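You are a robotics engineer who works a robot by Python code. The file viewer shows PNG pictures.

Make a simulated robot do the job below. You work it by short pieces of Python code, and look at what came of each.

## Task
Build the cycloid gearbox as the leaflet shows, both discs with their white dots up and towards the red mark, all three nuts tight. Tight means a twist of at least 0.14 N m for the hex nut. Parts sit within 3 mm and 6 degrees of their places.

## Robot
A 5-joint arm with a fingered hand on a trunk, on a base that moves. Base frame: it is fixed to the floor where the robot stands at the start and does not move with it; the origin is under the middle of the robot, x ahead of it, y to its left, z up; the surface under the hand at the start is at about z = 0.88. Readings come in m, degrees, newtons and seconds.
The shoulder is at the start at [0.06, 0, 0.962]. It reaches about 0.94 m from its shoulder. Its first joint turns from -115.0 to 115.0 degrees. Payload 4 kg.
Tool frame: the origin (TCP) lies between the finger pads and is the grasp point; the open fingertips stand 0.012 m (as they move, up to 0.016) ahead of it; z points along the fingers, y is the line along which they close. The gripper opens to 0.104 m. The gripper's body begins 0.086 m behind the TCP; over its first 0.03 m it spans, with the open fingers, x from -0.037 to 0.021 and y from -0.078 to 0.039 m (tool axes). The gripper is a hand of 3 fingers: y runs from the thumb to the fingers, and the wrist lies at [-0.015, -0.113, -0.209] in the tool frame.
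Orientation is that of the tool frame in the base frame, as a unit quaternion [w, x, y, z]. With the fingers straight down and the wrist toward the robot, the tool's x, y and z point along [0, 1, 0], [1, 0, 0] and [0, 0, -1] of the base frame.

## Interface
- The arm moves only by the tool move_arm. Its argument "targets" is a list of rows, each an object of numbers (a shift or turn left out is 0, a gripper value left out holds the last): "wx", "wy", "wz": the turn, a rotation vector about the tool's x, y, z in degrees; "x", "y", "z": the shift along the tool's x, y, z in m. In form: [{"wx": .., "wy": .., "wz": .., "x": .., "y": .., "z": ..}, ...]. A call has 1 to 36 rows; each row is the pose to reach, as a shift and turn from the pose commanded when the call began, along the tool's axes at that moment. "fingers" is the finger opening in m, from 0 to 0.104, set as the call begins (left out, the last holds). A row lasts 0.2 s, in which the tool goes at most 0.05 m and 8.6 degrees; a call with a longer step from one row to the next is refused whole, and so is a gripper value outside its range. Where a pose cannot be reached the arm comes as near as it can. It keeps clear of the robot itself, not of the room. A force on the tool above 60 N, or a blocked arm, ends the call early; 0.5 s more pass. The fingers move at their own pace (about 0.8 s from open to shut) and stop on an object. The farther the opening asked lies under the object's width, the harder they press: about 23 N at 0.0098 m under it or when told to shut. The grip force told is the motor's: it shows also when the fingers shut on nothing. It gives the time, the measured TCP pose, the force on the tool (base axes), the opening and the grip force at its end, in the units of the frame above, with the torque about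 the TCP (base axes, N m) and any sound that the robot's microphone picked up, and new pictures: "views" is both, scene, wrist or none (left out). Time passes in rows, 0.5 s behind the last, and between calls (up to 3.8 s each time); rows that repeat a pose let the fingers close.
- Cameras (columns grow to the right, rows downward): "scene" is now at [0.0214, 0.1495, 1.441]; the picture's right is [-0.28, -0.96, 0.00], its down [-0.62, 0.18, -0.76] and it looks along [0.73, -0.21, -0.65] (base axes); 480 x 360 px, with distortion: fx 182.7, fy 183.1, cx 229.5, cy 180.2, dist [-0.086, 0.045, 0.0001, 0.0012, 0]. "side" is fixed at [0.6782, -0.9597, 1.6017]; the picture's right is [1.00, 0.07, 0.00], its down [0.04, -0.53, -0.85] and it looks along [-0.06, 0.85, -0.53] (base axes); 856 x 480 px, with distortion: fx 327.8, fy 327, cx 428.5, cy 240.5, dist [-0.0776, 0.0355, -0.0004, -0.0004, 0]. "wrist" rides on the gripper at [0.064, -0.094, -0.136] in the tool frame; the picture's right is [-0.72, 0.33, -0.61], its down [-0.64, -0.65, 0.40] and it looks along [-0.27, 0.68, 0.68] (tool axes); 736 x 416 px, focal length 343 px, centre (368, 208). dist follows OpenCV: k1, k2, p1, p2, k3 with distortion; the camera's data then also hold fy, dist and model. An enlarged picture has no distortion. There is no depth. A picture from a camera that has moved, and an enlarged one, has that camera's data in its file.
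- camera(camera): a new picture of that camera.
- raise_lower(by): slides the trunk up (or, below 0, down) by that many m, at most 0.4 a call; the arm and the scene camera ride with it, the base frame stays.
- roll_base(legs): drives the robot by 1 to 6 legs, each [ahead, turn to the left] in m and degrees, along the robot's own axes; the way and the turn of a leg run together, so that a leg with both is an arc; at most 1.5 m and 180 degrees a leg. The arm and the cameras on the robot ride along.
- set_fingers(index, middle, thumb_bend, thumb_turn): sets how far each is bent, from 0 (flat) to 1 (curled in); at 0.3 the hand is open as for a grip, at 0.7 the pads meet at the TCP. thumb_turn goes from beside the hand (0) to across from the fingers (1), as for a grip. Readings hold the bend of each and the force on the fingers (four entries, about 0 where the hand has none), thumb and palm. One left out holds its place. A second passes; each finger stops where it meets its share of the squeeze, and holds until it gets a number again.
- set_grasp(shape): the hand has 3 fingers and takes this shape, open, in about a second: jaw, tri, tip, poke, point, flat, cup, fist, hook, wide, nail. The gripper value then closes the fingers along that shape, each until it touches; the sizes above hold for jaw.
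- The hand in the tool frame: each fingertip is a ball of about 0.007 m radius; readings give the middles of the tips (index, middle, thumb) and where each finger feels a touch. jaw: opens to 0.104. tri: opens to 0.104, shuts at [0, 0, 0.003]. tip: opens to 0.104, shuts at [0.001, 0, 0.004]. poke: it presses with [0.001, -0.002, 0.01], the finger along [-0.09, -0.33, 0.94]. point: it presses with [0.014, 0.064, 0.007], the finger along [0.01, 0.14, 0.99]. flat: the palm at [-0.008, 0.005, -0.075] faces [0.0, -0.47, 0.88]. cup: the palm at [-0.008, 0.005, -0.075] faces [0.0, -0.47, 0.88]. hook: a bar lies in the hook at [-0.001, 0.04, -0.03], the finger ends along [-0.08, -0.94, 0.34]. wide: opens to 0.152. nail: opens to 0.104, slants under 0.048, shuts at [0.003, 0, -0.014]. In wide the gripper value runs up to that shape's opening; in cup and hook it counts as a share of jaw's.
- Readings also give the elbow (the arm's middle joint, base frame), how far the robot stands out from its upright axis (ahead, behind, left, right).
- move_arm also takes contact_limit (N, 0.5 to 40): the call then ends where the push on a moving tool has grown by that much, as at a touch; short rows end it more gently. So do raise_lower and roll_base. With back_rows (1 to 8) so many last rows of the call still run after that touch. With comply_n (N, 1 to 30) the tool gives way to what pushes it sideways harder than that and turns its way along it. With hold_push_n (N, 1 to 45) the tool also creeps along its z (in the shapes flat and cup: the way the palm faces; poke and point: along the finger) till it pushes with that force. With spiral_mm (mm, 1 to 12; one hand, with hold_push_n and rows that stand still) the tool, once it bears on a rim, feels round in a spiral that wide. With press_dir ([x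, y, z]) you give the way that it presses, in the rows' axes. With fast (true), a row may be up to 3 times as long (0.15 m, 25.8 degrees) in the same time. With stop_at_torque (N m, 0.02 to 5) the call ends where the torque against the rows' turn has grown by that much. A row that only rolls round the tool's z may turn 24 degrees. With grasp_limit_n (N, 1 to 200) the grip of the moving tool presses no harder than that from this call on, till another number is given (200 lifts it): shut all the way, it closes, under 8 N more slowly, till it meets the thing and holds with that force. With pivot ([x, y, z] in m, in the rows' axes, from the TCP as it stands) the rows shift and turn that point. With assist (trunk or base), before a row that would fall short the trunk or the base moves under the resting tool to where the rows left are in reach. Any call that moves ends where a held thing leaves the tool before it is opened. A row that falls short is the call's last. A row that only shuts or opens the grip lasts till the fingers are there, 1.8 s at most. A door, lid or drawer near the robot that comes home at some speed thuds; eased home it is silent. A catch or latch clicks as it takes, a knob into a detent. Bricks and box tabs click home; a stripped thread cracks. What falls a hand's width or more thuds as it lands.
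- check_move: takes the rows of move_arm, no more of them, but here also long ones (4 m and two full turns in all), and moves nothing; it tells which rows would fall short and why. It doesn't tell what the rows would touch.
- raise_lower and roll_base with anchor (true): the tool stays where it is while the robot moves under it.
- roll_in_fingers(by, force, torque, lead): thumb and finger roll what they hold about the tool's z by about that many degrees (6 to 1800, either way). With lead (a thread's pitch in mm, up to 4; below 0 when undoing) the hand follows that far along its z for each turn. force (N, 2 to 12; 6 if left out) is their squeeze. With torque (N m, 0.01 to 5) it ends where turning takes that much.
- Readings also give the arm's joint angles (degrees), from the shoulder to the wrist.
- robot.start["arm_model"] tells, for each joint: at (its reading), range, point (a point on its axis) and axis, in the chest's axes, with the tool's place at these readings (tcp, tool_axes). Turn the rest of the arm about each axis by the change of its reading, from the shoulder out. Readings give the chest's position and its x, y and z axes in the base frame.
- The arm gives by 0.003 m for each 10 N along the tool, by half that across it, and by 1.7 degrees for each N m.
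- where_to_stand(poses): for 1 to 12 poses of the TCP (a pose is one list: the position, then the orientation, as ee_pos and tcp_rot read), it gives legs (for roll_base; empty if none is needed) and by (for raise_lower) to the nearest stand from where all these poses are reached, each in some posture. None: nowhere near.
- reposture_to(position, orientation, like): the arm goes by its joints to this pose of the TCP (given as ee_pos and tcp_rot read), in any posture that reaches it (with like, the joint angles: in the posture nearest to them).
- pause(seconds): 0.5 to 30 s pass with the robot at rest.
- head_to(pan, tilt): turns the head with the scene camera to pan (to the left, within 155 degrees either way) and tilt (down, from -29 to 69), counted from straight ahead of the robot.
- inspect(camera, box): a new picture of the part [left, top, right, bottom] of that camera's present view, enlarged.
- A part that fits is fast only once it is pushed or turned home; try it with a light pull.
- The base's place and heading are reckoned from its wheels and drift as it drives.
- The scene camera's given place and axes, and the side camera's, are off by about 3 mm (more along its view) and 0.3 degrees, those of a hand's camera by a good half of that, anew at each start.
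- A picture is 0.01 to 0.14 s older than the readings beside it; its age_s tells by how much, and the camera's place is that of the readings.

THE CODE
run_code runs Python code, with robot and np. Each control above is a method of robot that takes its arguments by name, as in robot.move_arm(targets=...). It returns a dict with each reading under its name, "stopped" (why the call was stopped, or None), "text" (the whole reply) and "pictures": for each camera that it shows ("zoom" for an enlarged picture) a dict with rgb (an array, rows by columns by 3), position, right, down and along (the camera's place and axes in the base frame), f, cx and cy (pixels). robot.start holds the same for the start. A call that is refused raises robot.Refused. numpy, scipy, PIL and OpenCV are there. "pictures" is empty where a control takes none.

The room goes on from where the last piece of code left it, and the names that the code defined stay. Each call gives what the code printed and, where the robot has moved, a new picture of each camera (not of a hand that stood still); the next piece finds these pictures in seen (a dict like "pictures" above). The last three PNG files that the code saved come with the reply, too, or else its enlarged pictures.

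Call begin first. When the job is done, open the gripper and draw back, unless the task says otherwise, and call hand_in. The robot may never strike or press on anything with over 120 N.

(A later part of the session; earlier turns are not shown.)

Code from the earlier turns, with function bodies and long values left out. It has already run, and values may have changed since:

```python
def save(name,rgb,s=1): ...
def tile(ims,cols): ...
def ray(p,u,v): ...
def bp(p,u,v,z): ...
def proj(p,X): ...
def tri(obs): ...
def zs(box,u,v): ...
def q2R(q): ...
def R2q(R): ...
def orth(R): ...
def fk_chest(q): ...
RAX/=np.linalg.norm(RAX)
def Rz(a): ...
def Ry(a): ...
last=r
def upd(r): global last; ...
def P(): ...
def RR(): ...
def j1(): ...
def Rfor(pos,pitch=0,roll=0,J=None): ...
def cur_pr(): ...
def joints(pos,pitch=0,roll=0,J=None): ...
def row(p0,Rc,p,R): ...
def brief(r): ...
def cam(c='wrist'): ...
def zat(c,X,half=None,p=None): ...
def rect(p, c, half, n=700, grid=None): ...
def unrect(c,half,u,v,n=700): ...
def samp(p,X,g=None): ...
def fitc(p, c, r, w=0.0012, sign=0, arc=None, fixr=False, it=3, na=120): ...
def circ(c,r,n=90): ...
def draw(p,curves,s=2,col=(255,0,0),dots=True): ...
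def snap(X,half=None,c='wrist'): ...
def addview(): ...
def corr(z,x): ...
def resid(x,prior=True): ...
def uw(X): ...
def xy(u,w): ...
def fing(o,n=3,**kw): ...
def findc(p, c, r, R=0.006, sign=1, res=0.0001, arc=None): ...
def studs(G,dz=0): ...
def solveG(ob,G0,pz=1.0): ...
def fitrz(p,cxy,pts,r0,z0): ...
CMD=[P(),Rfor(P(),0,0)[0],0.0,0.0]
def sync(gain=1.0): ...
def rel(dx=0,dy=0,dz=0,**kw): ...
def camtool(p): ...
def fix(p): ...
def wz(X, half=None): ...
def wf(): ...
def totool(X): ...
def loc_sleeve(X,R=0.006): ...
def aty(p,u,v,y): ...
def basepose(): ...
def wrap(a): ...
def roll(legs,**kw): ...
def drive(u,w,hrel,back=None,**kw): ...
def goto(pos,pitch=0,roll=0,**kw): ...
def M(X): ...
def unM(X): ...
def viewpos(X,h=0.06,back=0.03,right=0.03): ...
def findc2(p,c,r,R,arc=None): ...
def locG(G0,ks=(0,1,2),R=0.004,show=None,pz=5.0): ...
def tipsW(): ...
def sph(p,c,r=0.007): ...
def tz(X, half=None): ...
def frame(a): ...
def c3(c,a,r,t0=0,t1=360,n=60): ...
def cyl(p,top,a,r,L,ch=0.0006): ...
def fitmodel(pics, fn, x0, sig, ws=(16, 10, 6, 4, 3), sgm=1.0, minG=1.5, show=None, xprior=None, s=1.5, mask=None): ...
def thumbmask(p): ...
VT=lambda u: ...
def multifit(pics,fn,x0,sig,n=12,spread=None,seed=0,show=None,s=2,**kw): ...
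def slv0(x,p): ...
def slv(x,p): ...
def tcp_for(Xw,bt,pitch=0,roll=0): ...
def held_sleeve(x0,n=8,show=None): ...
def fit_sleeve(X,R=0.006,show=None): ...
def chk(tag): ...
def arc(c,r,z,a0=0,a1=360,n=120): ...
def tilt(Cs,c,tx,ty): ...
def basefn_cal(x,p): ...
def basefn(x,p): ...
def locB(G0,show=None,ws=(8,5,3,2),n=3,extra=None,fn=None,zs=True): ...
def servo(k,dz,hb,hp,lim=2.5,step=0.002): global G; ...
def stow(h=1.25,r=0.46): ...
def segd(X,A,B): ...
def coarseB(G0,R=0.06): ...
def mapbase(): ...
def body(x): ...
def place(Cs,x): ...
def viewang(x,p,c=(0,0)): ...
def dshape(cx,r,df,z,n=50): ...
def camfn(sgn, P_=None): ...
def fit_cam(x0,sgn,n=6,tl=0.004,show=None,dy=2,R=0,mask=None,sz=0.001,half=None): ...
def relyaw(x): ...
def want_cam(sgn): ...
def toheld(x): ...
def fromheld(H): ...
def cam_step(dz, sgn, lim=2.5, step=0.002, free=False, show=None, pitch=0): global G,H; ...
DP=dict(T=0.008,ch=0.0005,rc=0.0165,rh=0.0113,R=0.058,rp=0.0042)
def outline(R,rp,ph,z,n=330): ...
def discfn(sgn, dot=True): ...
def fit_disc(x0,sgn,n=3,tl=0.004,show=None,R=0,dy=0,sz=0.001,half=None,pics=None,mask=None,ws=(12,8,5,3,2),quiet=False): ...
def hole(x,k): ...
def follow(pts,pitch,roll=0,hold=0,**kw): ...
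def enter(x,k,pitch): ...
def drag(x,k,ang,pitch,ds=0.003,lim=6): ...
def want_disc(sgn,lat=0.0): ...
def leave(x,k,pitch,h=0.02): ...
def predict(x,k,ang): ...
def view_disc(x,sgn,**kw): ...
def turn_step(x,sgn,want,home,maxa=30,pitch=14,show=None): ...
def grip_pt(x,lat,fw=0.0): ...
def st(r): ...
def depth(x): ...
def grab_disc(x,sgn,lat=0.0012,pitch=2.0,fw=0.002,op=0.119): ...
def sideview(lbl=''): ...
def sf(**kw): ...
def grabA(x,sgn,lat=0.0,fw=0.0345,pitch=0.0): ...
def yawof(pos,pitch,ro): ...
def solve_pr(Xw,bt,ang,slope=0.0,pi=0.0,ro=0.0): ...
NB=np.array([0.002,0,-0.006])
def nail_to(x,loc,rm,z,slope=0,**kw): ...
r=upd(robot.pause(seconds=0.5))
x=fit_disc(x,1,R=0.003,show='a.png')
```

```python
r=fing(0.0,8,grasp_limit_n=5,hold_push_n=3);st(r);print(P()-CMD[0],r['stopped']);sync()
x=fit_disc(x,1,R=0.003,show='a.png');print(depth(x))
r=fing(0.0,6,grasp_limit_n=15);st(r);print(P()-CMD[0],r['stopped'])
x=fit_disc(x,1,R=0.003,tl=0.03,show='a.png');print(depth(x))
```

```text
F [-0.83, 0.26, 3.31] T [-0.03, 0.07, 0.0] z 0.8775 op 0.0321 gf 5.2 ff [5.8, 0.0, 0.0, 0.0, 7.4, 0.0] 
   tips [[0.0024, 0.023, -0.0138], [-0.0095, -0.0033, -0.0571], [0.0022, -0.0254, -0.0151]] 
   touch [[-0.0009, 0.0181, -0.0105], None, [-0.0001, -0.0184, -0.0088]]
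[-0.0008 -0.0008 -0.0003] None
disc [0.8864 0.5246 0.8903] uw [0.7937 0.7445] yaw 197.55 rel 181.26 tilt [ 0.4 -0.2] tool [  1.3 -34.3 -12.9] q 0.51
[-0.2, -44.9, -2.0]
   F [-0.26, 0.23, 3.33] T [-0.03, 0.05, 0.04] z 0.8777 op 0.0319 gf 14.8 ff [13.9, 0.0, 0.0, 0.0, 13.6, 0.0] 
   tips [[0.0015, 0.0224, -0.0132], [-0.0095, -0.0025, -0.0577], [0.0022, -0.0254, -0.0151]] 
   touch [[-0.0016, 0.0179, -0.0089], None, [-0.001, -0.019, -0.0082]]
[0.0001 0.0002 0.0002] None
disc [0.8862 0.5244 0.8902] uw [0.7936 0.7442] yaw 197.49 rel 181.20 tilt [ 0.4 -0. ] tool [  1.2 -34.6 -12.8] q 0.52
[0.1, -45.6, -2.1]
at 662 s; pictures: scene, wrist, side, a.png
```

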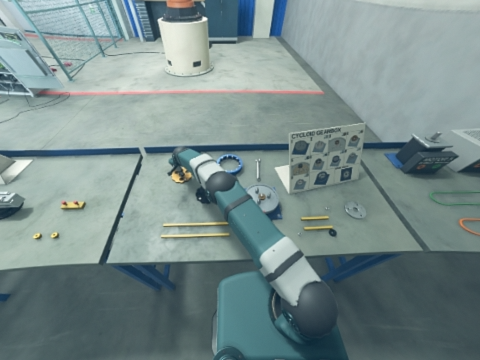

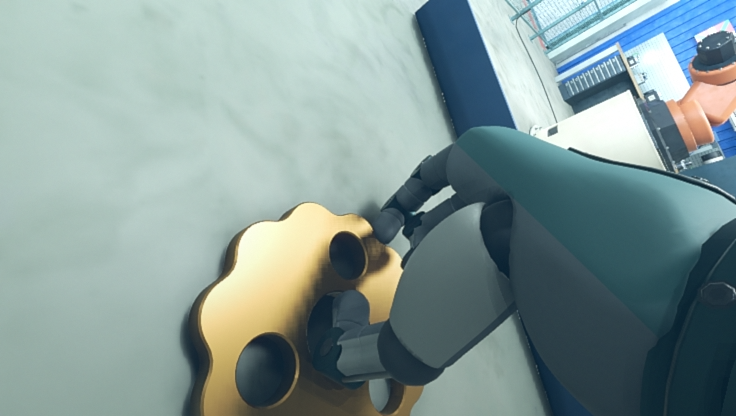

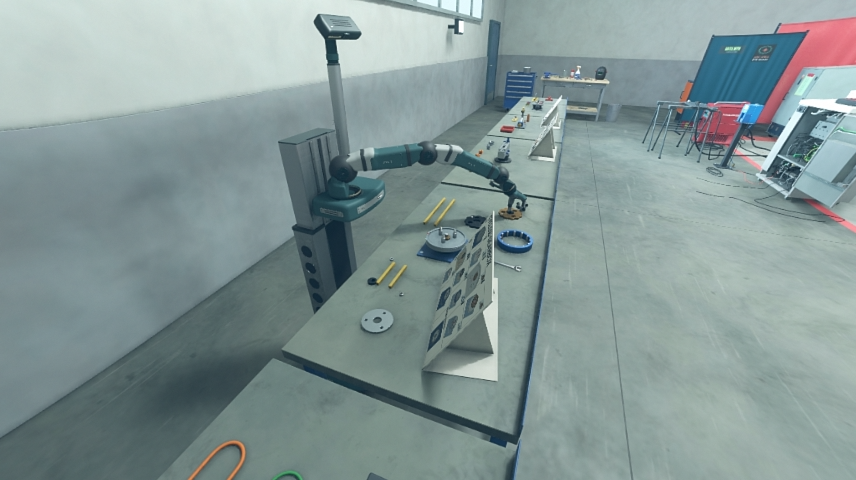

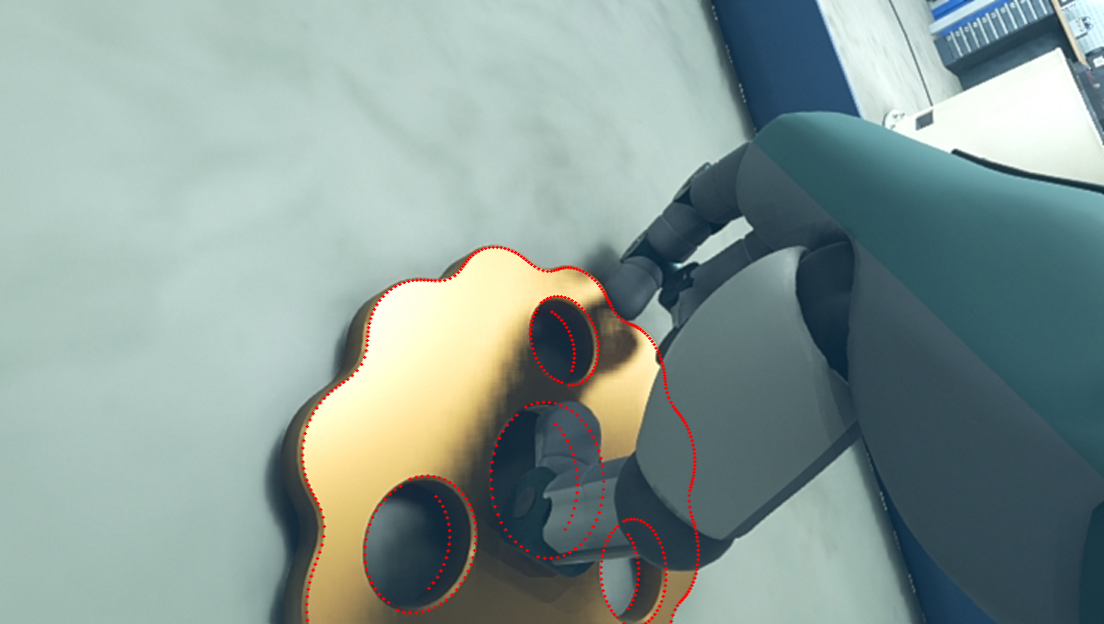

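```python
r=fing(0.0,6,grasp_limit_n=200);st(r)
for k in range(5):
    r=rel(0,0,0.0015,step=0.0015,hold=2,quiet=True,gain=0);st(r);print(r['stopped'])
    x=fit_disc(x,1,R=0.003,sz=0.002,tl=0.05,show='a.png');print('depth',depth(x))
    if r['stopped'] or r['grasp_force']<10: break
```

```text
F [0.8, -0.39, 3.17] T [-0.01, 0.05, 0.03] z 0.8779 op 0.031 gf 22.5 ff [20.5, 0.1, 0.1, 0.1, 20.6, 0.0] 
   tips [[0.0023, 0.0211, -0.0127], [-0.0095, -0.0025, -0.0577], [0.0022, -0.0254, -0.0151]] 
   touch [[-0.0016, 0.0183, -0.0077], None, [-0.0016, -0.0189, -0.0079]]
   F [1.26, -1.36, 1.46] T [-0.02, 0.03, 0.05] z 0.8781 op 0.0307 gf 23.0 ff [19.8, 0.0, 0.0, 0.0, 20.2, 0.1] 
   tips [[0.0023, 0.0211, -0.0127], [-0.0095, -0.0025, -0.0577], [0.0017, -0.0251, -0.0141]] 
   touch [[-0.0024, 0.0183, -0.0084], None, [-0.0011, -0.0198, -0.0082]]
None
disc [0.8861 0.5243 0.8913] uw [0.7935 0.7441] yaw 197.48 rel 181.18 tilt [ 0.4 -0. ] tool [  1.3 -34.7 -12.4] q 0.52
depth [0.2, -46.0, -1.5]
   F [1.14, -0.41, -1.9] T [-0.04, 0.04, 0.06] z 0.8784 op 0.0297 gf 23.1 ff [19.6, 0.0, 0.0, 0.0, 19.3, 0.1] 
   tips [[0.0023, 0.0211, -0.0127], [-0.0095, -0.0025, -0.0577], [0.0017, -0.0251, -0.0141]] 
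   touch [[-0.0028, 0.0185, -0.0079], None, [-0.0008, -0.0208, -0.0076]]
None
disc [0.886  0.5244 0.8924] uw [0.7933 0.7442] yaw 197.29 rel 180.95 tilt [ 0.3 -0.1] tool [  1.5 -34.8 -12.1] q 0.51
depth [-0.1, -46.4, -1.9]
   F [-0.01, -0.97, -3.87] T [-0.02, 0.0, 0.05] z 0.8791 op 0.0292 gf 23.8 ff [19.1, 0.0, 0.1, 0.0, 20.1, 0.1] 
   tips [[0.0023, 0.0211, -0.0127], [-0.0095, -0.0025, -0.0577], [0.0017, -0.0251, -0.0141]] 
   touch [[-0.0022, 0.0165, -0.0084], None, [0.0006, -0.0201, -0.0074]]
None
disc [0.8855 0.5244 0.8933] uw [0.7929 0.7441] yaw 197.16 rel 180.80 tilt [ 0.5 -0.6] tool [  1.8 -35.2 -11.4] q 0.53
depth [-0.3, -46.7, -2.5]
   F [-1.04, -0.92, -3.8] T [0.0, 0.01, 0.05] z 0.88 op 0.0288 gf 22.5 ff [18.9, 0.0, 0.0, 0.1, 19.7, 0.0] 
   tips [[0.0023, 0.0211, -0.0127], [-0.0095, -0.0025, -0.0577], [0.0017, -0.0251, -0.0141]] 
   touch [[-0.0019, 0.0169, -0.0079], None, [-0.0005, -0.02, -0.0076]]
None
disc [0.8851 0.5248 0.8942] uw [0.7924 0.7443] yaw 196.60 rel 180.21 tilt [ 0.6 -1.3] tool [  2.4 -35.4 -10.9] q 0.54
depth [-0.3, -46.9, -3.0]
   F [-0.32, -0.67, -4.92] T [0.01, -0.05, 0.03] z 0.8816 op 0.0284 gf 22.9 ff [18.7, 0.0, 0.0, 0.1, 19.2, 0.0] 
   tips [[0.0025, 0.0218, -0.0137], [-0.0095, -0.0025, -0.0577], [0.0026, -0.0254, -0.0132]] 
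   touch [[-0.0023, 0.0175, -0.0081], None, [-0.0003, -0.02, -0.0073]]
None
disc [0.8848 0.5248 0.895 ] uw [0.7921 0.7443] yaw 196.46 rel 180.05 tilt [ 0.8 -2. ] tool [  2.7 -35.6 -10.3] q 0.54
depth [-1.0, -47.1, -2.5]
at 667 s; pictures: scene, wrist, side, a.png
```

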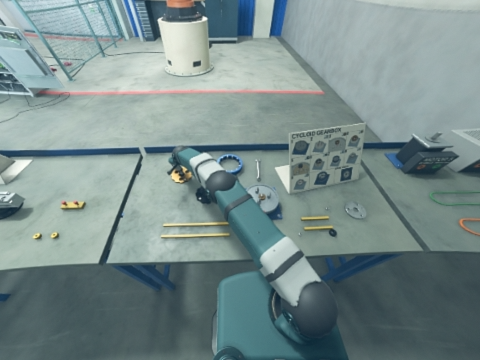

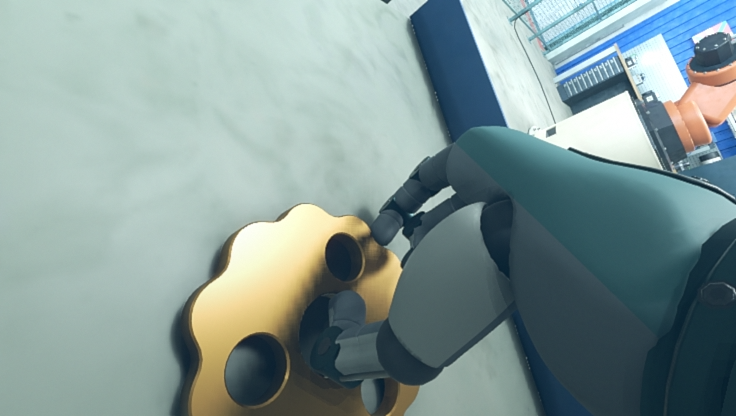

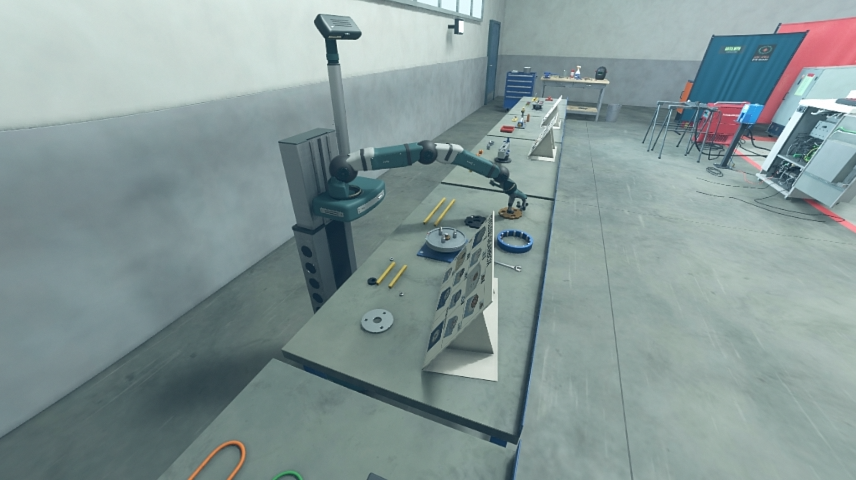

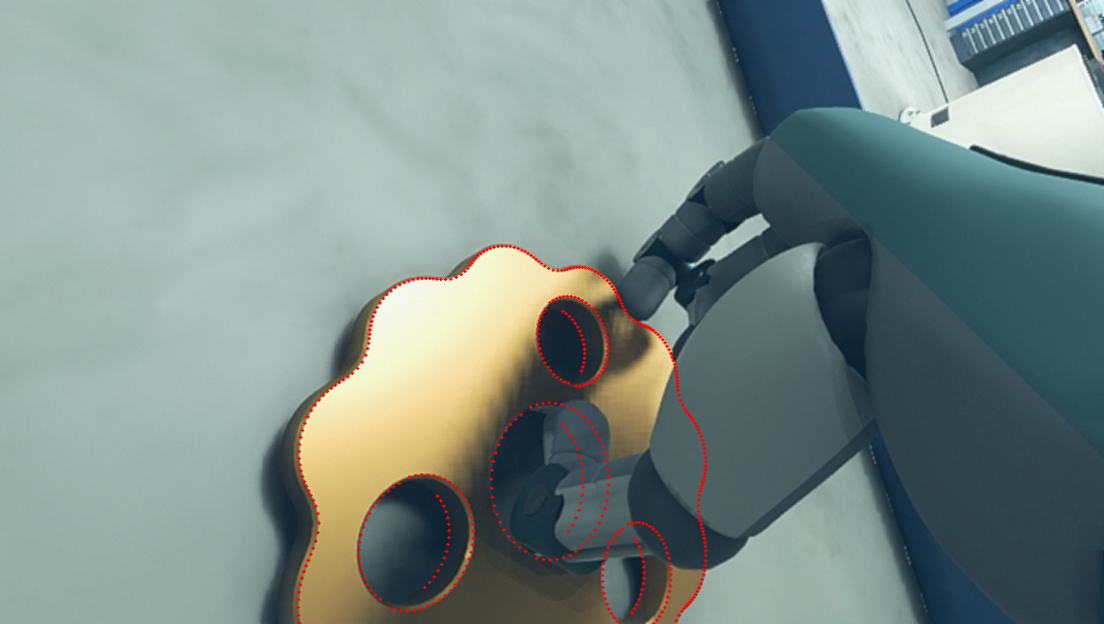

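```python
for k in range(4):
    r=rel(0,0,0.0015,step=0.0015,hold=3,quiet=True,gain=0);st(r);print(r['stopped'],CMD[0][2])
    x=fit_disc(x,1,R=0.003,sz=0.002,tl=0.05,show='a.png');print('depth',depth(x))
    if r['stopped'] or r['grasp_force']<10: break
```

```text
F [-0.05, -0.18, -4.95] T [0.03, -0.12, 0.02] z 0.8835 op 0.0284 gf 23.6 ff [18.8, 0.0, 0.1, 0.0, 19.4, 0.1] 
   tips [[0.0025, 0.0218, -0.0137], [-0.0095, -0.0025, -0.0577], [0.0023, -0.0251, -0.0133]] 
   touch [[-0.0023, 0.0163, -0.0067], None, [0.0001, -0.0204, -0.0059]]
None 0.8864999999999996
disc [0.8848 0.5247 0.8957] uw [0.7921 0.7442] yaw 196.48 rel 180.08 tilt [ 0.8 -3. ] tool [  2.6 -35.7  -9.5] q 0.55
depth [-0.9, -47.3, -3.2]
   F [-0.57, 0.07, -5.36] T [0.07, -0.1, 0.01] z 0.8846 op 0.0284 gf 22.8 ff [18.5, 0.0, 0.0, 0.0, 19.7, 0.0] 
   tips [[0.0025, 0.0218, -0.0137], [-0.0095, -0.0025, -0.0577], [0.0028, -0.0248, -0.013]] 
   touch [[-0.0027, 0.017, -0.0078], None, [-0.0006, -0.0203, -0.0062]]
None 0.8879999999999996
disc [0.8847 0.5248 0.8969] uw [0.792  0.7443] yaw 196.26 rel 179.86 tilt [ 1.  -3.3] tool [  2.8 -35.7  -9.2] q 0.55
depth [-0.9, -47.3, -3.1]
   F [0.12, -0.02, -5.16] T [0.06, -0.16, 0.0] z 0.8881 op 0.0283 gf 22.9 ff [18.4, 0.0, 0.1, 0.0, 19.8, 0.0] 
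   tips [[0.0025, 0.0218, -0.0137], [-0.0095, -0.0025, -0.0577], [0.0028, -0.0267, -0.0136]] 
   touch [[-0.0025, 0.0171, -0.0073], None, [0.0008, -0.0217, -0.0067]]
None 0.8894999999999995
disc [0.8845 0.5246 0.8968] uw [0.7919 0.744 ] yaw 196.29 rel 179.90 tilt [ 1.2 -5.5] tool [  2.8 -36.   -7.5] q 0.56
depth [-0.5, -47.6, -5.1]
   F [0.07, 0.23, -5.6] T [0.08, -0.17, -0.03] z 0.8907 op 0.0282 gf 23.2 ff [18.7, 0.0, 0.1, 0.0, 20.2, 0.1] 
   tips [[0.0029, 0.0212, -0.0134], [-0.0095, -0.0025, -0.0577], [0.0026, -0.0245, -0.0132]] 
   touch [[-0.0009, 0.0165, -0.0075], None, [0.0016, -0.0203, -0.0063]]
None 0.8909999999999995
disc [0.885  0.524  0.8974] uw [0.7925 0.7436] yaw 197.21 rel 180.87 tilt [ 1.4 -6.2] tool [  2.3 -35.8  -6.6] q 0.56
depth [-0.4, -48.0, -5.3]
at 672 s; pictures: scene, wrist, side, a.png
```

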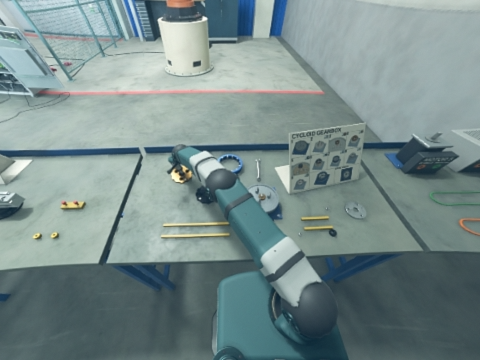

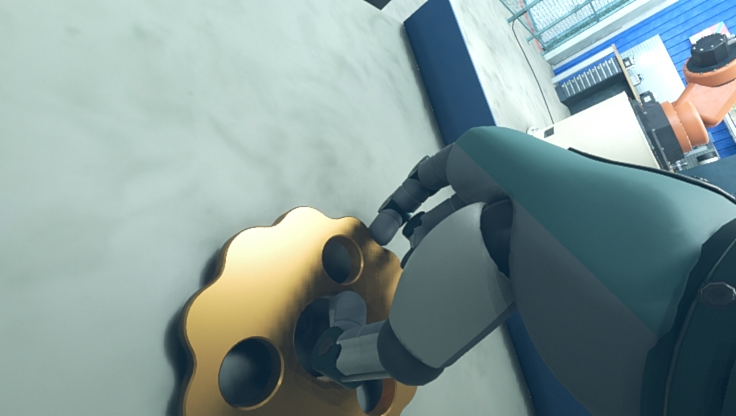

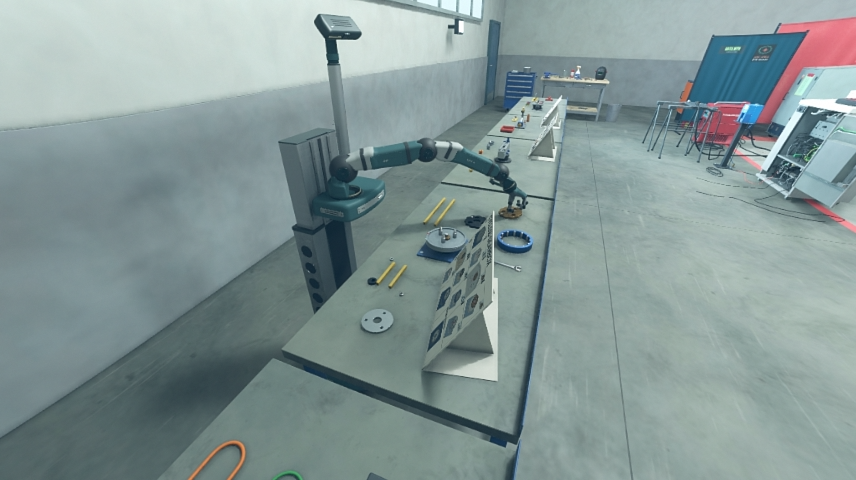

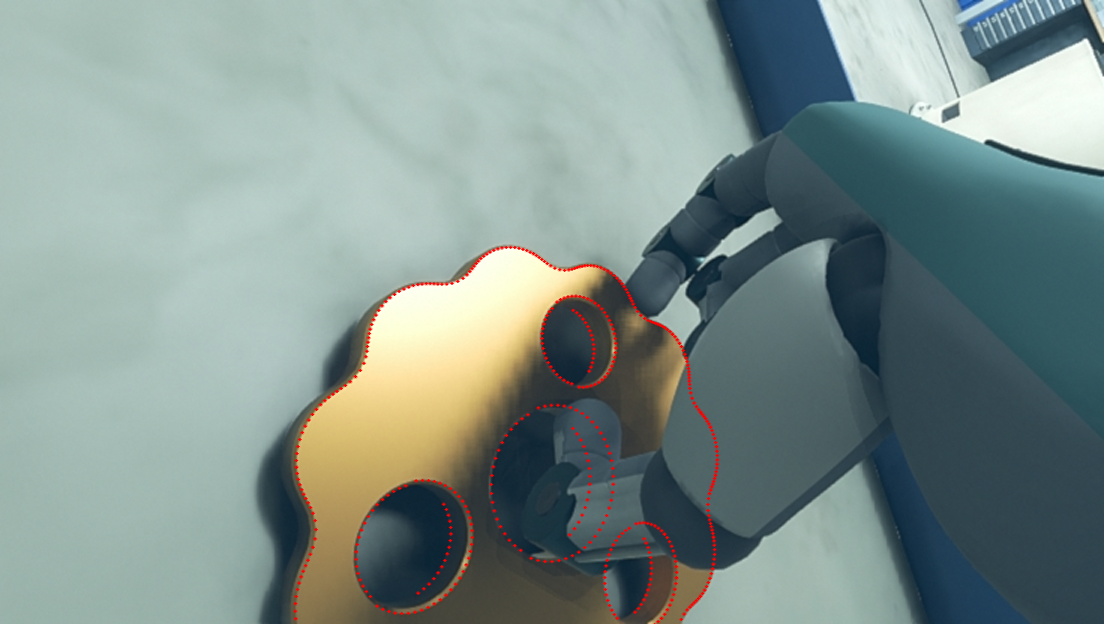

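```python
for k in range(3):
    r=upd(robot.pause(seconds=2));st(r);print(r['stopped'],CMD[0][2])
    x=fit_disc(x,1,R=0.003,sz=0.002,tl=0.05,show='a.png');print('depth',depth(x))
    if r['stopped'] or r['grasp_force']<10: break
```

```text
F [-0.13, 0.22, -5.71] T [0.07, -0.16, 0.02] z 0.8907 op 0.0282 gf 23.3 ff [18.9, 0.0, 0.0, 0.1, 20.1, 0.0] 
   tips [[0.0029, 0.0212, -0.0134], [-0.0095, -0.0025, -0.0577], [0.0026, -0.0245, -0.0132]] 
   touch [[-0.0014, 0.0166, -0.0071], None, [0.0015, -0.0213, -0.0062]]
None 0.8909999999999995
disc [0.885  0.524  0.8975] uw [0.7924 0.7436] yaw 197.22 rel 180.87 tilt [ 1.4 -6.1] tool [  2.3 -35.8  -6.6] q 0.54
depth [-0.4, -48.0, -5.2]
   F [0.11, -0.2, -6.01] T [0.11, -0.16, 0.0] z 0.8907 op 0.0273 gf 23.1 ff [19.4, 0.0, 0.0, 0.0, 20.0, 0.0] 
   tips [[0.0022, 0.0216, -0.0113], [-0.0095, -0.0025, -0.0577], [0.0026, -0.0245, -0.0132]] 
   touch [[-0.001, 0.0176, -0.0063], None, [-0.0003, -0.0202, -0.0061]]
None 0.8909999999999995
disc [0.8858 0.5247 0.8973] uw [0.7931 0.7445] yaw 196.33 rel 179.96 tilt [-0.1 -5.7] tool [  2.5 -34.7  -6.5] q 0.53
depth [0.4, -48.7, -5.7]
   F [-0.05, -0.13, -6.03] T [0.13, -0.17, 0.01] z 0.8907 op 0.0273 gf 23.0 ff [19.4, 0.1, 0.1, 0.0, 20.0, 0.1] 
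   tips [[0.0022, 0.0216, -0.0113], [-0.0095, -0.0025, -0.0577], [0.0026, -0.0245, -0.0132]] 
   touch [[-0.0009, 0.0186, -0.0072], None, [-0.0006, -0.0193, -0.0059]]
None 0.8909999999999995
disc [0.8859 0.5247 0.8973] uw [0.7932 0.7444] yaw 196.27 rel 179.90 tilt [-0.3 -5.7] tool [  2.5 -34.7  -6.5] q 0.54
depth [0.3, -48.7, -5.7]
at 678 s; pictures: scene, wrist, side, a.png
```

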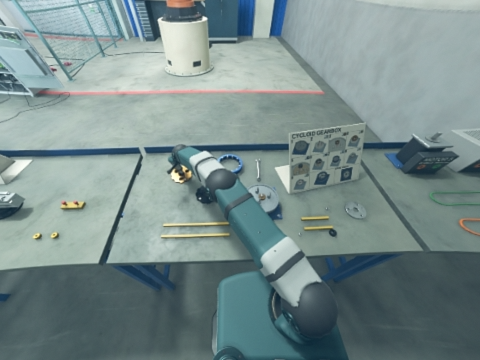

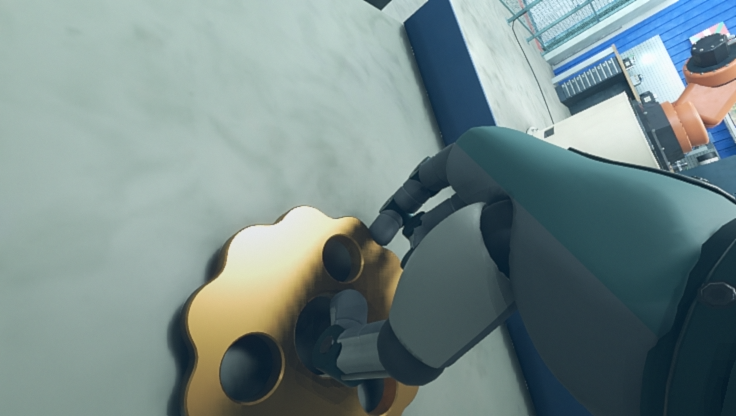

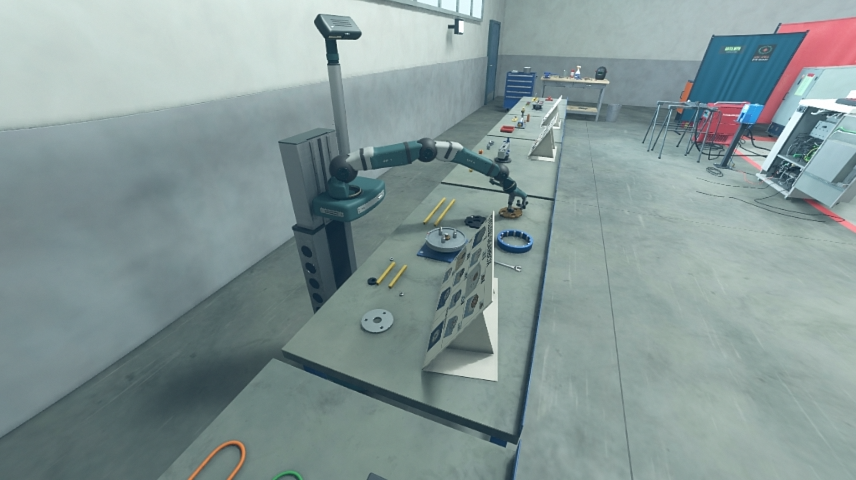

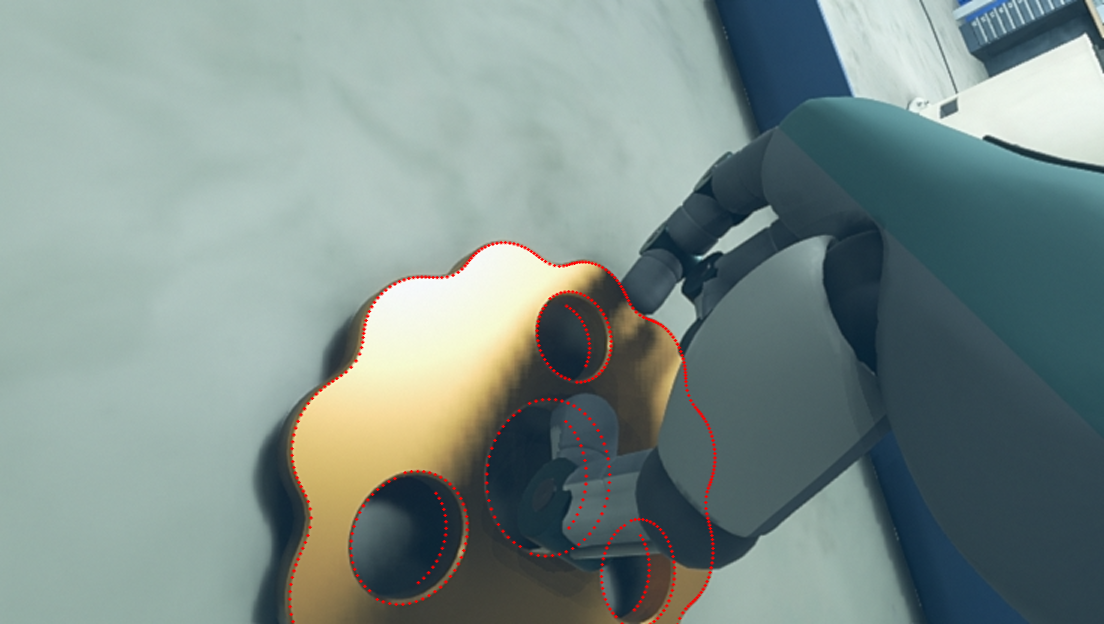

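```python
H=toheld(x)
def chk(show='a.png',sgn=1,**kw):
    global H,x
    x=fit_disc(fromheld(H),sgn,R=0.003,sz=0.002,tl=0.05,show=show,**kw);H=toheld(x)
    R_,t_=body(x);tc=last.get('touch') or []
    print('   touch depth',[None if t is None else round(float(-((CMD[0]+CMD[1]@np.array(t))-t_)@R_[:,2])*1e3,1) for t in tc],'tips',depth(x),'F',last.get('mean force',last['wrist_force']),'ff',last['finger forces']);return x
R_=Rfor(CMD[0])[0]
p=CMD[0]-0.03*R_[:,1]+[0,0,0.001]
r=goto(p,CMD[2]-5.5,CMD[3],step=0.003,astep=1,hold=3,gain=0);chk()
p=CMD[0]+0.04*R_[:,0]+[0,0,0.0]
r=goto(p,CMD[2],CMD[3],step=0.006,hold=3,gain=0);chk()
p=CMD[0]-0.04*R_[:,0]+[0,0,0.0]
r=goto(p,CMD[2],CMD[3],step=0.006,hold=3,gain=0);chk()
```

```text
t 679.5 pos [0.9024 0.5308 0.8945] pitch/roll/az -2.8 -11.1 17.0 F [-0.7, -0.1, -0.9] op 0.0031 gf 22.6 STOP: stopped in row 8: the held thing left the tool; the commanded pose is now the measured one 
disc [0.8689 0.5193 0.9005] uw [0.7782 0.7348] yaw -163.06 rel 180.60 tilt [ 0.2 -3.4] tool [  3.8 -35.5  -4.4] q 0.23
   touch depth [] tips [-7.3, -51.3, -10.9] F [-0.7, -0.1, -0.9] ff [0.1, 0.0, 0.1, 0.0, 0.0, 0.0]
t 682.2 pos [0.8928 0.5711 0.8938] pitch/roll/az -2.9 -10.8 20.1 F [0.17, -0.01, -0.2] op 0.0 gf 22.6   
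disc [0.8554 0.5547 0.9015] uw [0.756  0.7655] yaw -162.51 rel 178.20 tilt [ 2.9 -0.2] tool [  3.9 -38.5  -5.3] q 0.19
   touch depth [] tips [-5.2, -50.7, -8.4] F [0.17, -0.01, -0.2] ff [0.1, 0.1, 0.0, 0.0, 0.0, 0.0]
t 684.3 pos [0.9042 0.5328 0.8935] pitch/roll/az -2.8 -11.1 17.1 F [-0.08, 0.19, 0.02] op 0.0 gf 22.9   
disc [0.8654 0.5166 0.8957] uw [0.7754 0.7313] yaw -163.55 rel 180.23 tilt [ 5.2 -1.6] tool [  3.5 -39.5   0.6] q 0.33
   touch depth [] tips [-9.2, -54.8, -12.8] F [-0.08, 0.19, 0.02] ff [0.1, 0.1, 0.0, 0.0, 0.0, 0.0]
at 684 s; pictures: scene, wrist, side, a.png
```

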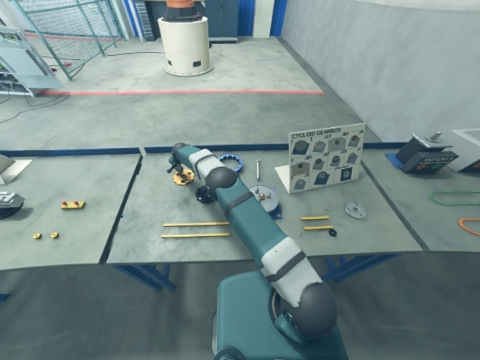

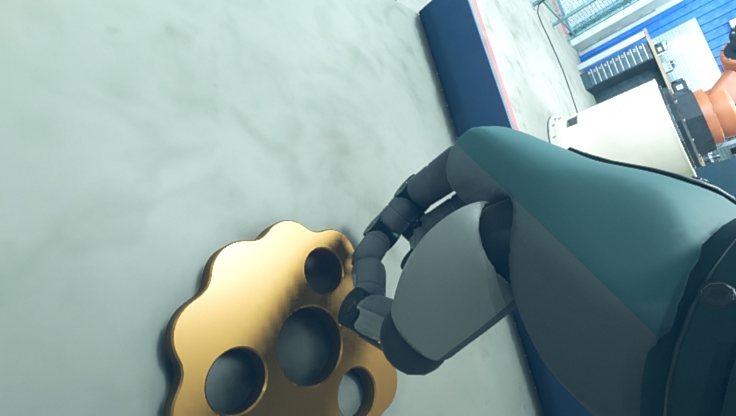

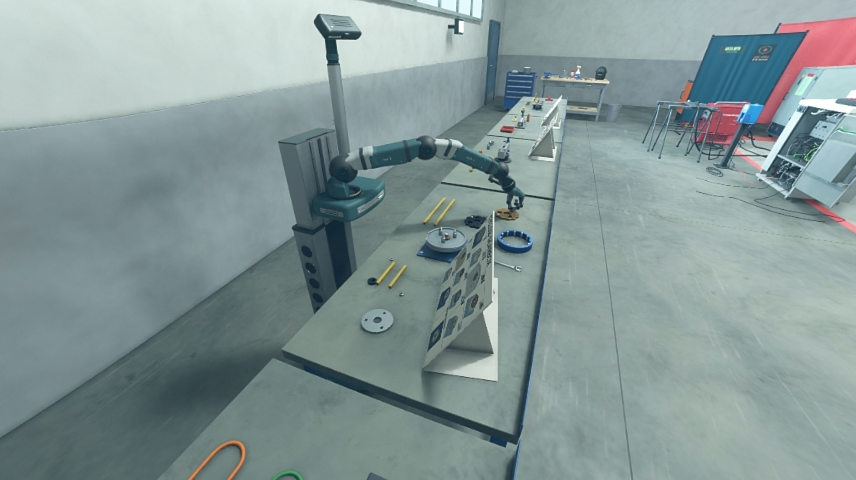

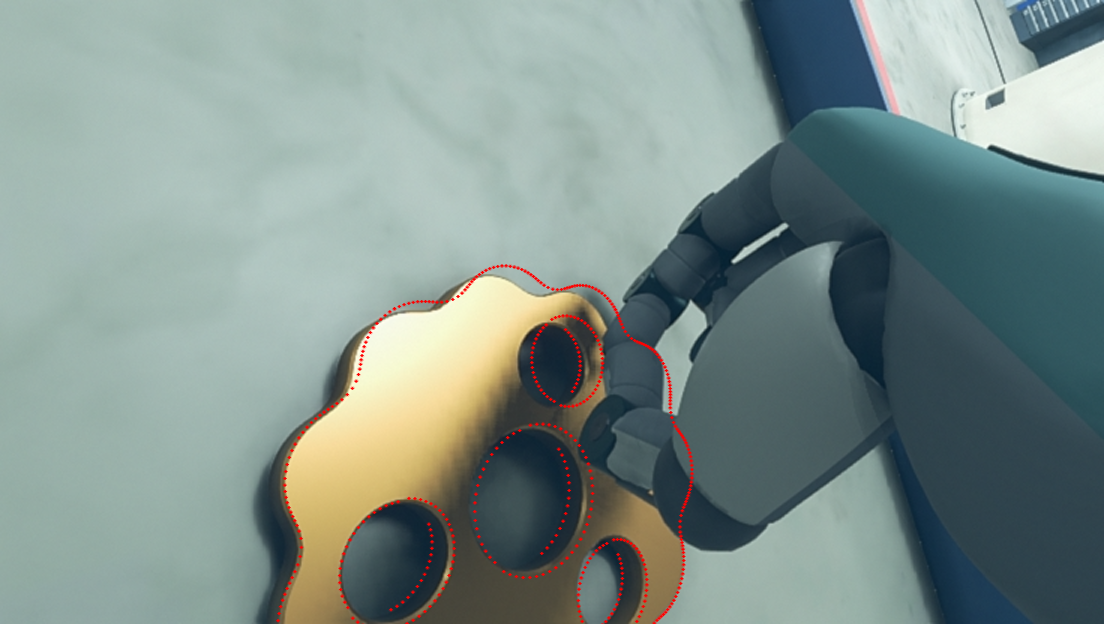

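```python
sync();r=rel(0,0,0.06,step=0.01,quiet=True)
x=np.array([0.868,0.518,0.8898,197,0,0])
r=upd(robot.set_grasp(shape='wide'));r=fing(0.152,5,grasp_limit_n=200);print(r['fingertips'],r['bend'],P()-CMD[0]);sync()
x=view_disc(x,1,R=0.01,dy=8,show='a.png')
for tb in [0.5,0.55,0.6,0.63,0.66]:
    r=sf(thumb_bend=tb)
print(P()-CMD[0])
```

```text
[[0.0059, 0.0818, -0.0146], [-0.0118, 0.0831, -0.0138], [0.0, -0.083, -0.0148]] [0.14, 0.16, 0.0, 1.0] [ 0.0006 -0.0022 -0.0007]
disc [0.8704 0.5153 0.8875] uw [0.7806 0.7314] yaw 197.39 rel 181.39 tilt [ 0.2 -0.2] tool [39.4 44.3 77.3] q 0.87
{'thumb_bend': 0.5} [[0.0059, 0.0818, -0.0146], [-0.0118, 0.0831, -0.0138], [-0.0148, -0.0466, 0.0023]] [0.14, 0.16, 0.33, 1.0] 0.1174
{'thumb_bend': 0.55} [[0.0059, 0.0818, -0.0146], [-0.0118, 0.0831, -0.0138], [-0.015, -0.0446, 0.0029]] [0.14, 0.16, 0.33, 1.0] 0.1137
{'thumb_bend': 0.6} [[0.0059, 0.0818, -0.0146], [-0.0118, 0.0831, -0.0138], [-0.0135, -0.0386, 0.0047]] [0.14, 0.16, 0.33, 1.0] 0.1094
{'thumb_bend': 0.63} [[0.0059, 0.0818, -0.0146], [-0.0118, 0.0831, -0.0138], [-0.0133, -0.0355, 0.0037]] [0.14, 0.16, 0.33, 1.0] 0.1047
{'thumb_bend': 0.66} [[0.0059, 0.0818, -0.0146], [-0.0118, 0.0831, -0.0138], [-0.0136, -0.0291, 0.0043]] [0.14, 0.16, 0.33, 1.0] 0.0994
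[-0.0015  0.0018  0.0022]
at 695 s; pictures: scene, wrist, side, a.png
```

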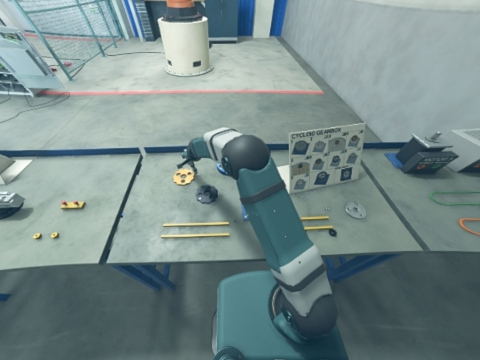

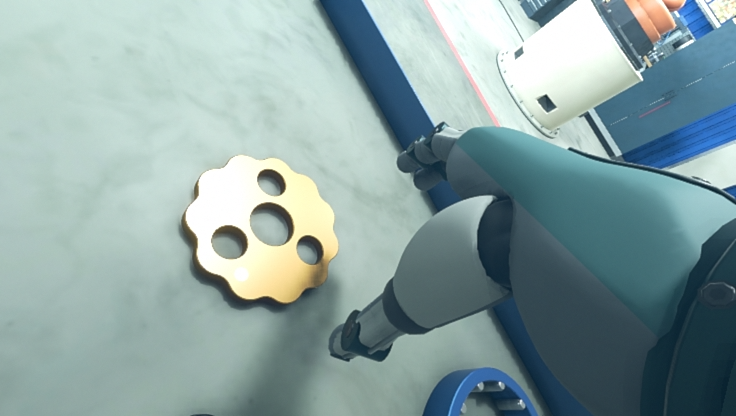

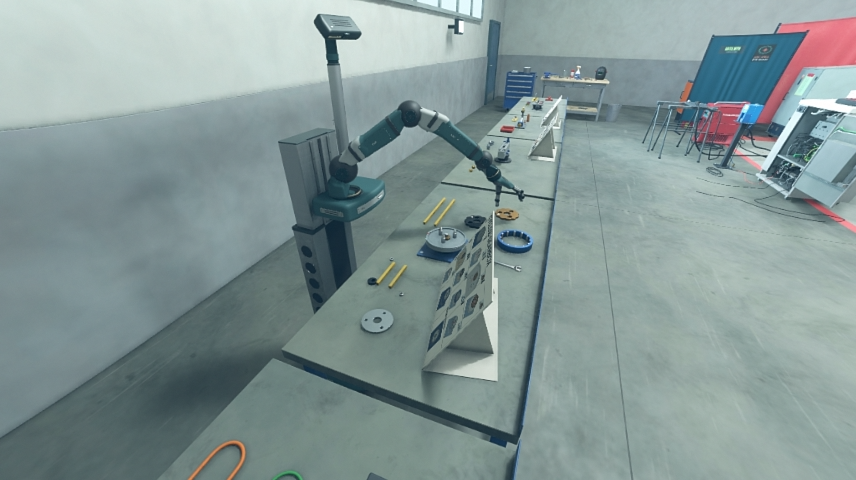

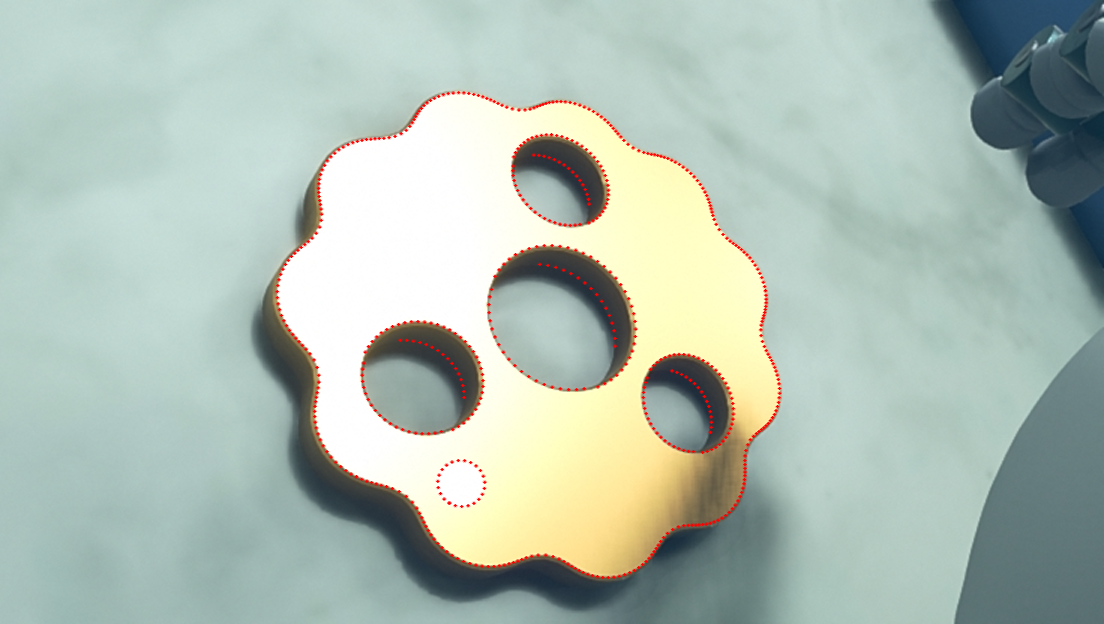

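```python
ims=[]
for tt in [0.95,0.9,0.85,0.8]:
    r=sf(thumb_bend=0.62,thumb_turn=tt);ims.append(sideview('tt %.2f'%tt))
save('a.png',tile(ims,4))
```

```text
{'thumb_bend': 0.62, 'thumb_turn': 0.95} [[0.0059, 0.0818, -0.0146], [-0.0118, 0.0831, -0.0138], [0.0041, -0.0386, 0.0063]] [0.14, 0.16, 0.33, 0.99] 0.1074
{'thumb_bend': 0.62, 'thumb_turn': 0.9} [[0.0059, 0.0818, -0.0146], [-0.0118, 0.0831, -0.0138], [0.0108, -0.0369, 0.0059]] [0.14, 0.16, 0.33, 0.96] 0.1064
{'thumb_bend': 0.62, 'thumb_turn': 0.85} [[0.0059, 0.0818, -0.0146], [-0.0118, 0.0831, -0.0138], [0.019, -0.0401, 0.0044]] [0.14, 0.16, 0.33, 0.92] 0.1095
{'thumb_bend': 0.62, 'thumb_turn': 0.8} [[0.0059, 0.0818, -0.0146], [-0.0118, 0.0831, -0.0138], [0.0263, -0.0395, 0.0043]] [0.14, 0.16, 0.33, 0.87] 0.1108
at 699 s; pictures: scene, wrist, side, a.png
```

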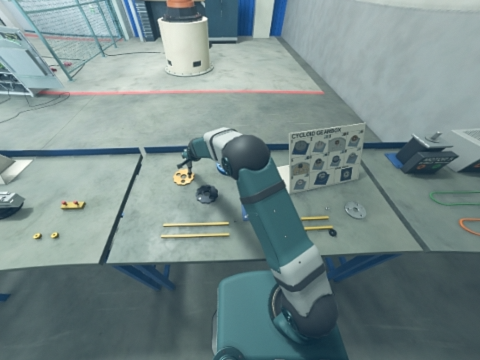

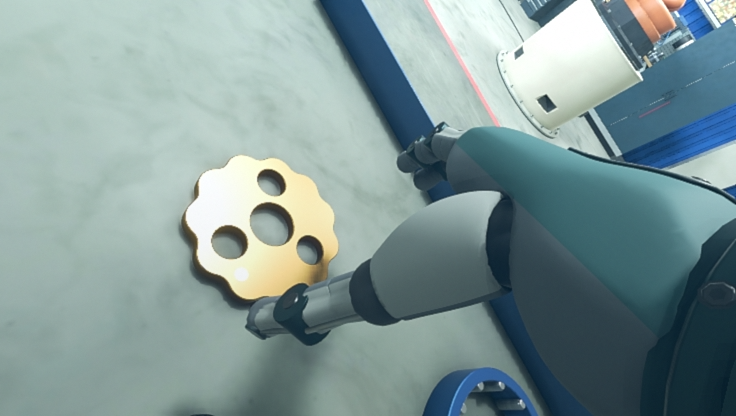

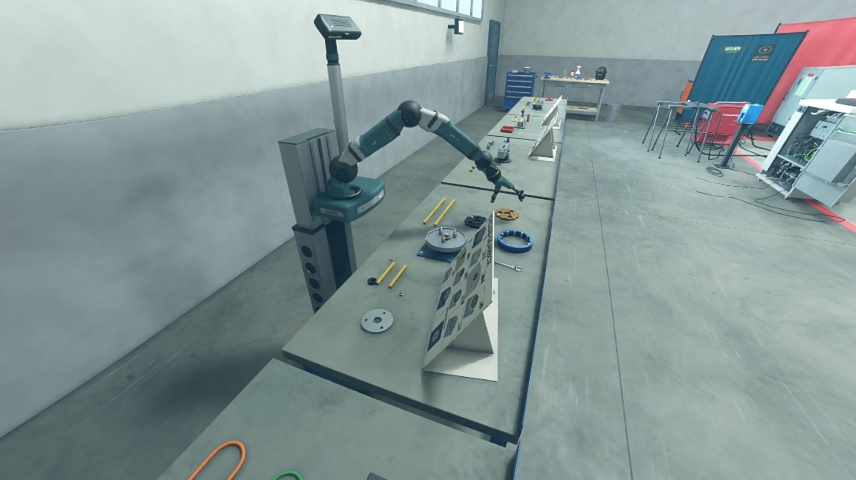

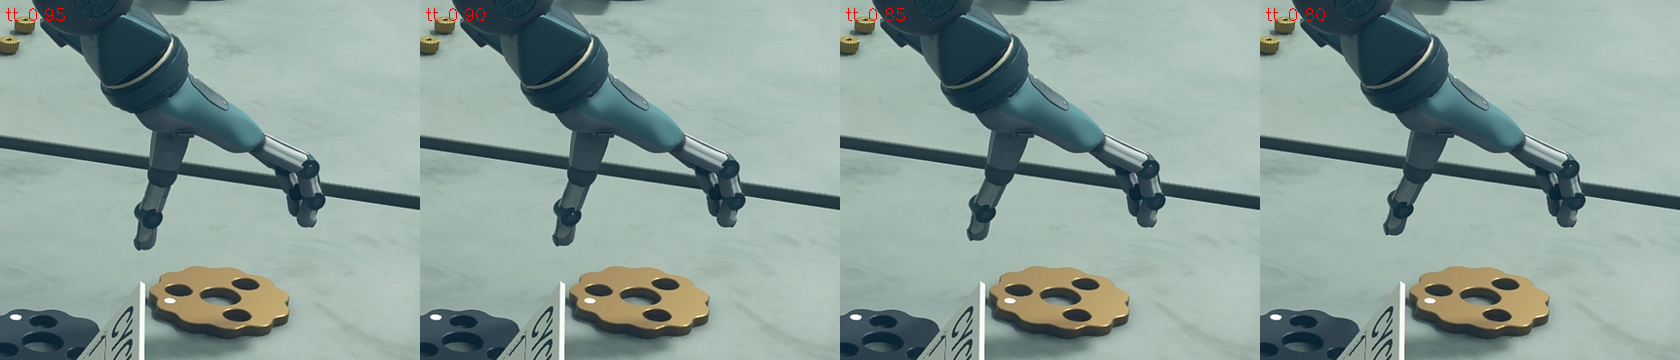

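```python
r=sf(thumb_bend=0.55,thumb_turn=0.9)
def ballgap(x,sgn,pts):
    o=outline(DP['R'],DP['rp'],90*sgn,0)[:,:2];R_,t_=body(x);out=[]
    for p in pts:
        l=R_.T@(np.array(p)-t_);d=np.linalg.norm(o-l[:2],axis=1).min();out.append((round(float(d*1e3-7),1),round(float(np.degrees(np.arctan2(l[1],l[0]))%360),1),round(float(-l[2]*1e3),1)))
    return out
def D_to(x,loc,rf,z,pitch,ro=0,**kw):
    t=np.array(last['fingertips']);fm=(t[0]+t[1])/2
    X=np.array(x[:3])+Rz(x[3]+loc)@[rf,0,0];X[2]=z
    return goto(tcp_for(X,fm,pitch,ro),pitch,ro,gain=0,**kw)
x[2]=0.8896
D_to(x,171.8,0.0625,0.915,-9.5,hold=2,step=0.01)
x=fit_disc(x,1,R=0.005);print(ballgap(x,1,tipsW()))
D_to(x,171.8,0.0625,0.900,-9.5,hold=2,step=0.005)
x=fit_disc(x,1,R=0.004,show='a.png');print(ballgap(x,1,tipsW()))
```

```text
{'thumb_bend': 0.55, 'thumb_turn': 0.9} [[0.0059, 0.0818, -0.0146], [-0.0118, 0.0831, -0.0138], [0.0126, -0.0482, 0.0036]] [0.14, 0.16, 0.33, 0.94] 0.1165
t 702.0 pos [0.8488 0.5079 0.9163] pitch/roll/az -9.4 0.5 15.9 F [0.09, 0.13, 0.0] op 0.1164 gf 0.0   
disc [0.8706 0.5159 0.8879] uw [0.7807 0.732 ] yaw 197.64 rel 181.63 tilt [ 0.1 -0.2] tool [ 4.6 26.  22.7] q 0.62
[(-1.0, 179.2, -27.4), (2.5, 163.3, -26.4), (10.6, 351.1, -30.7)]
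t 703.2 pos [0.8507 0.5088 0.9011] pitch/roll/az -9.4 0.5 15.9 F [0.27, -0.04, -0.04] op 0.1164 gf 0.0   
disc [0.8702 0.5153 0.8881] uw [0.7804 0.7313] yaw 197.76 rel 181.79 tilt [ 0.1 -0.2] tool [ 3.4 22.6  7.9] q 0.55
[(0.2, 180.2, -12.2), (2.7, 164.4, -11.1), (9.5, 350.0, -15.6)]
at 703 s; pictures: scene, wrist, side, a.png
```

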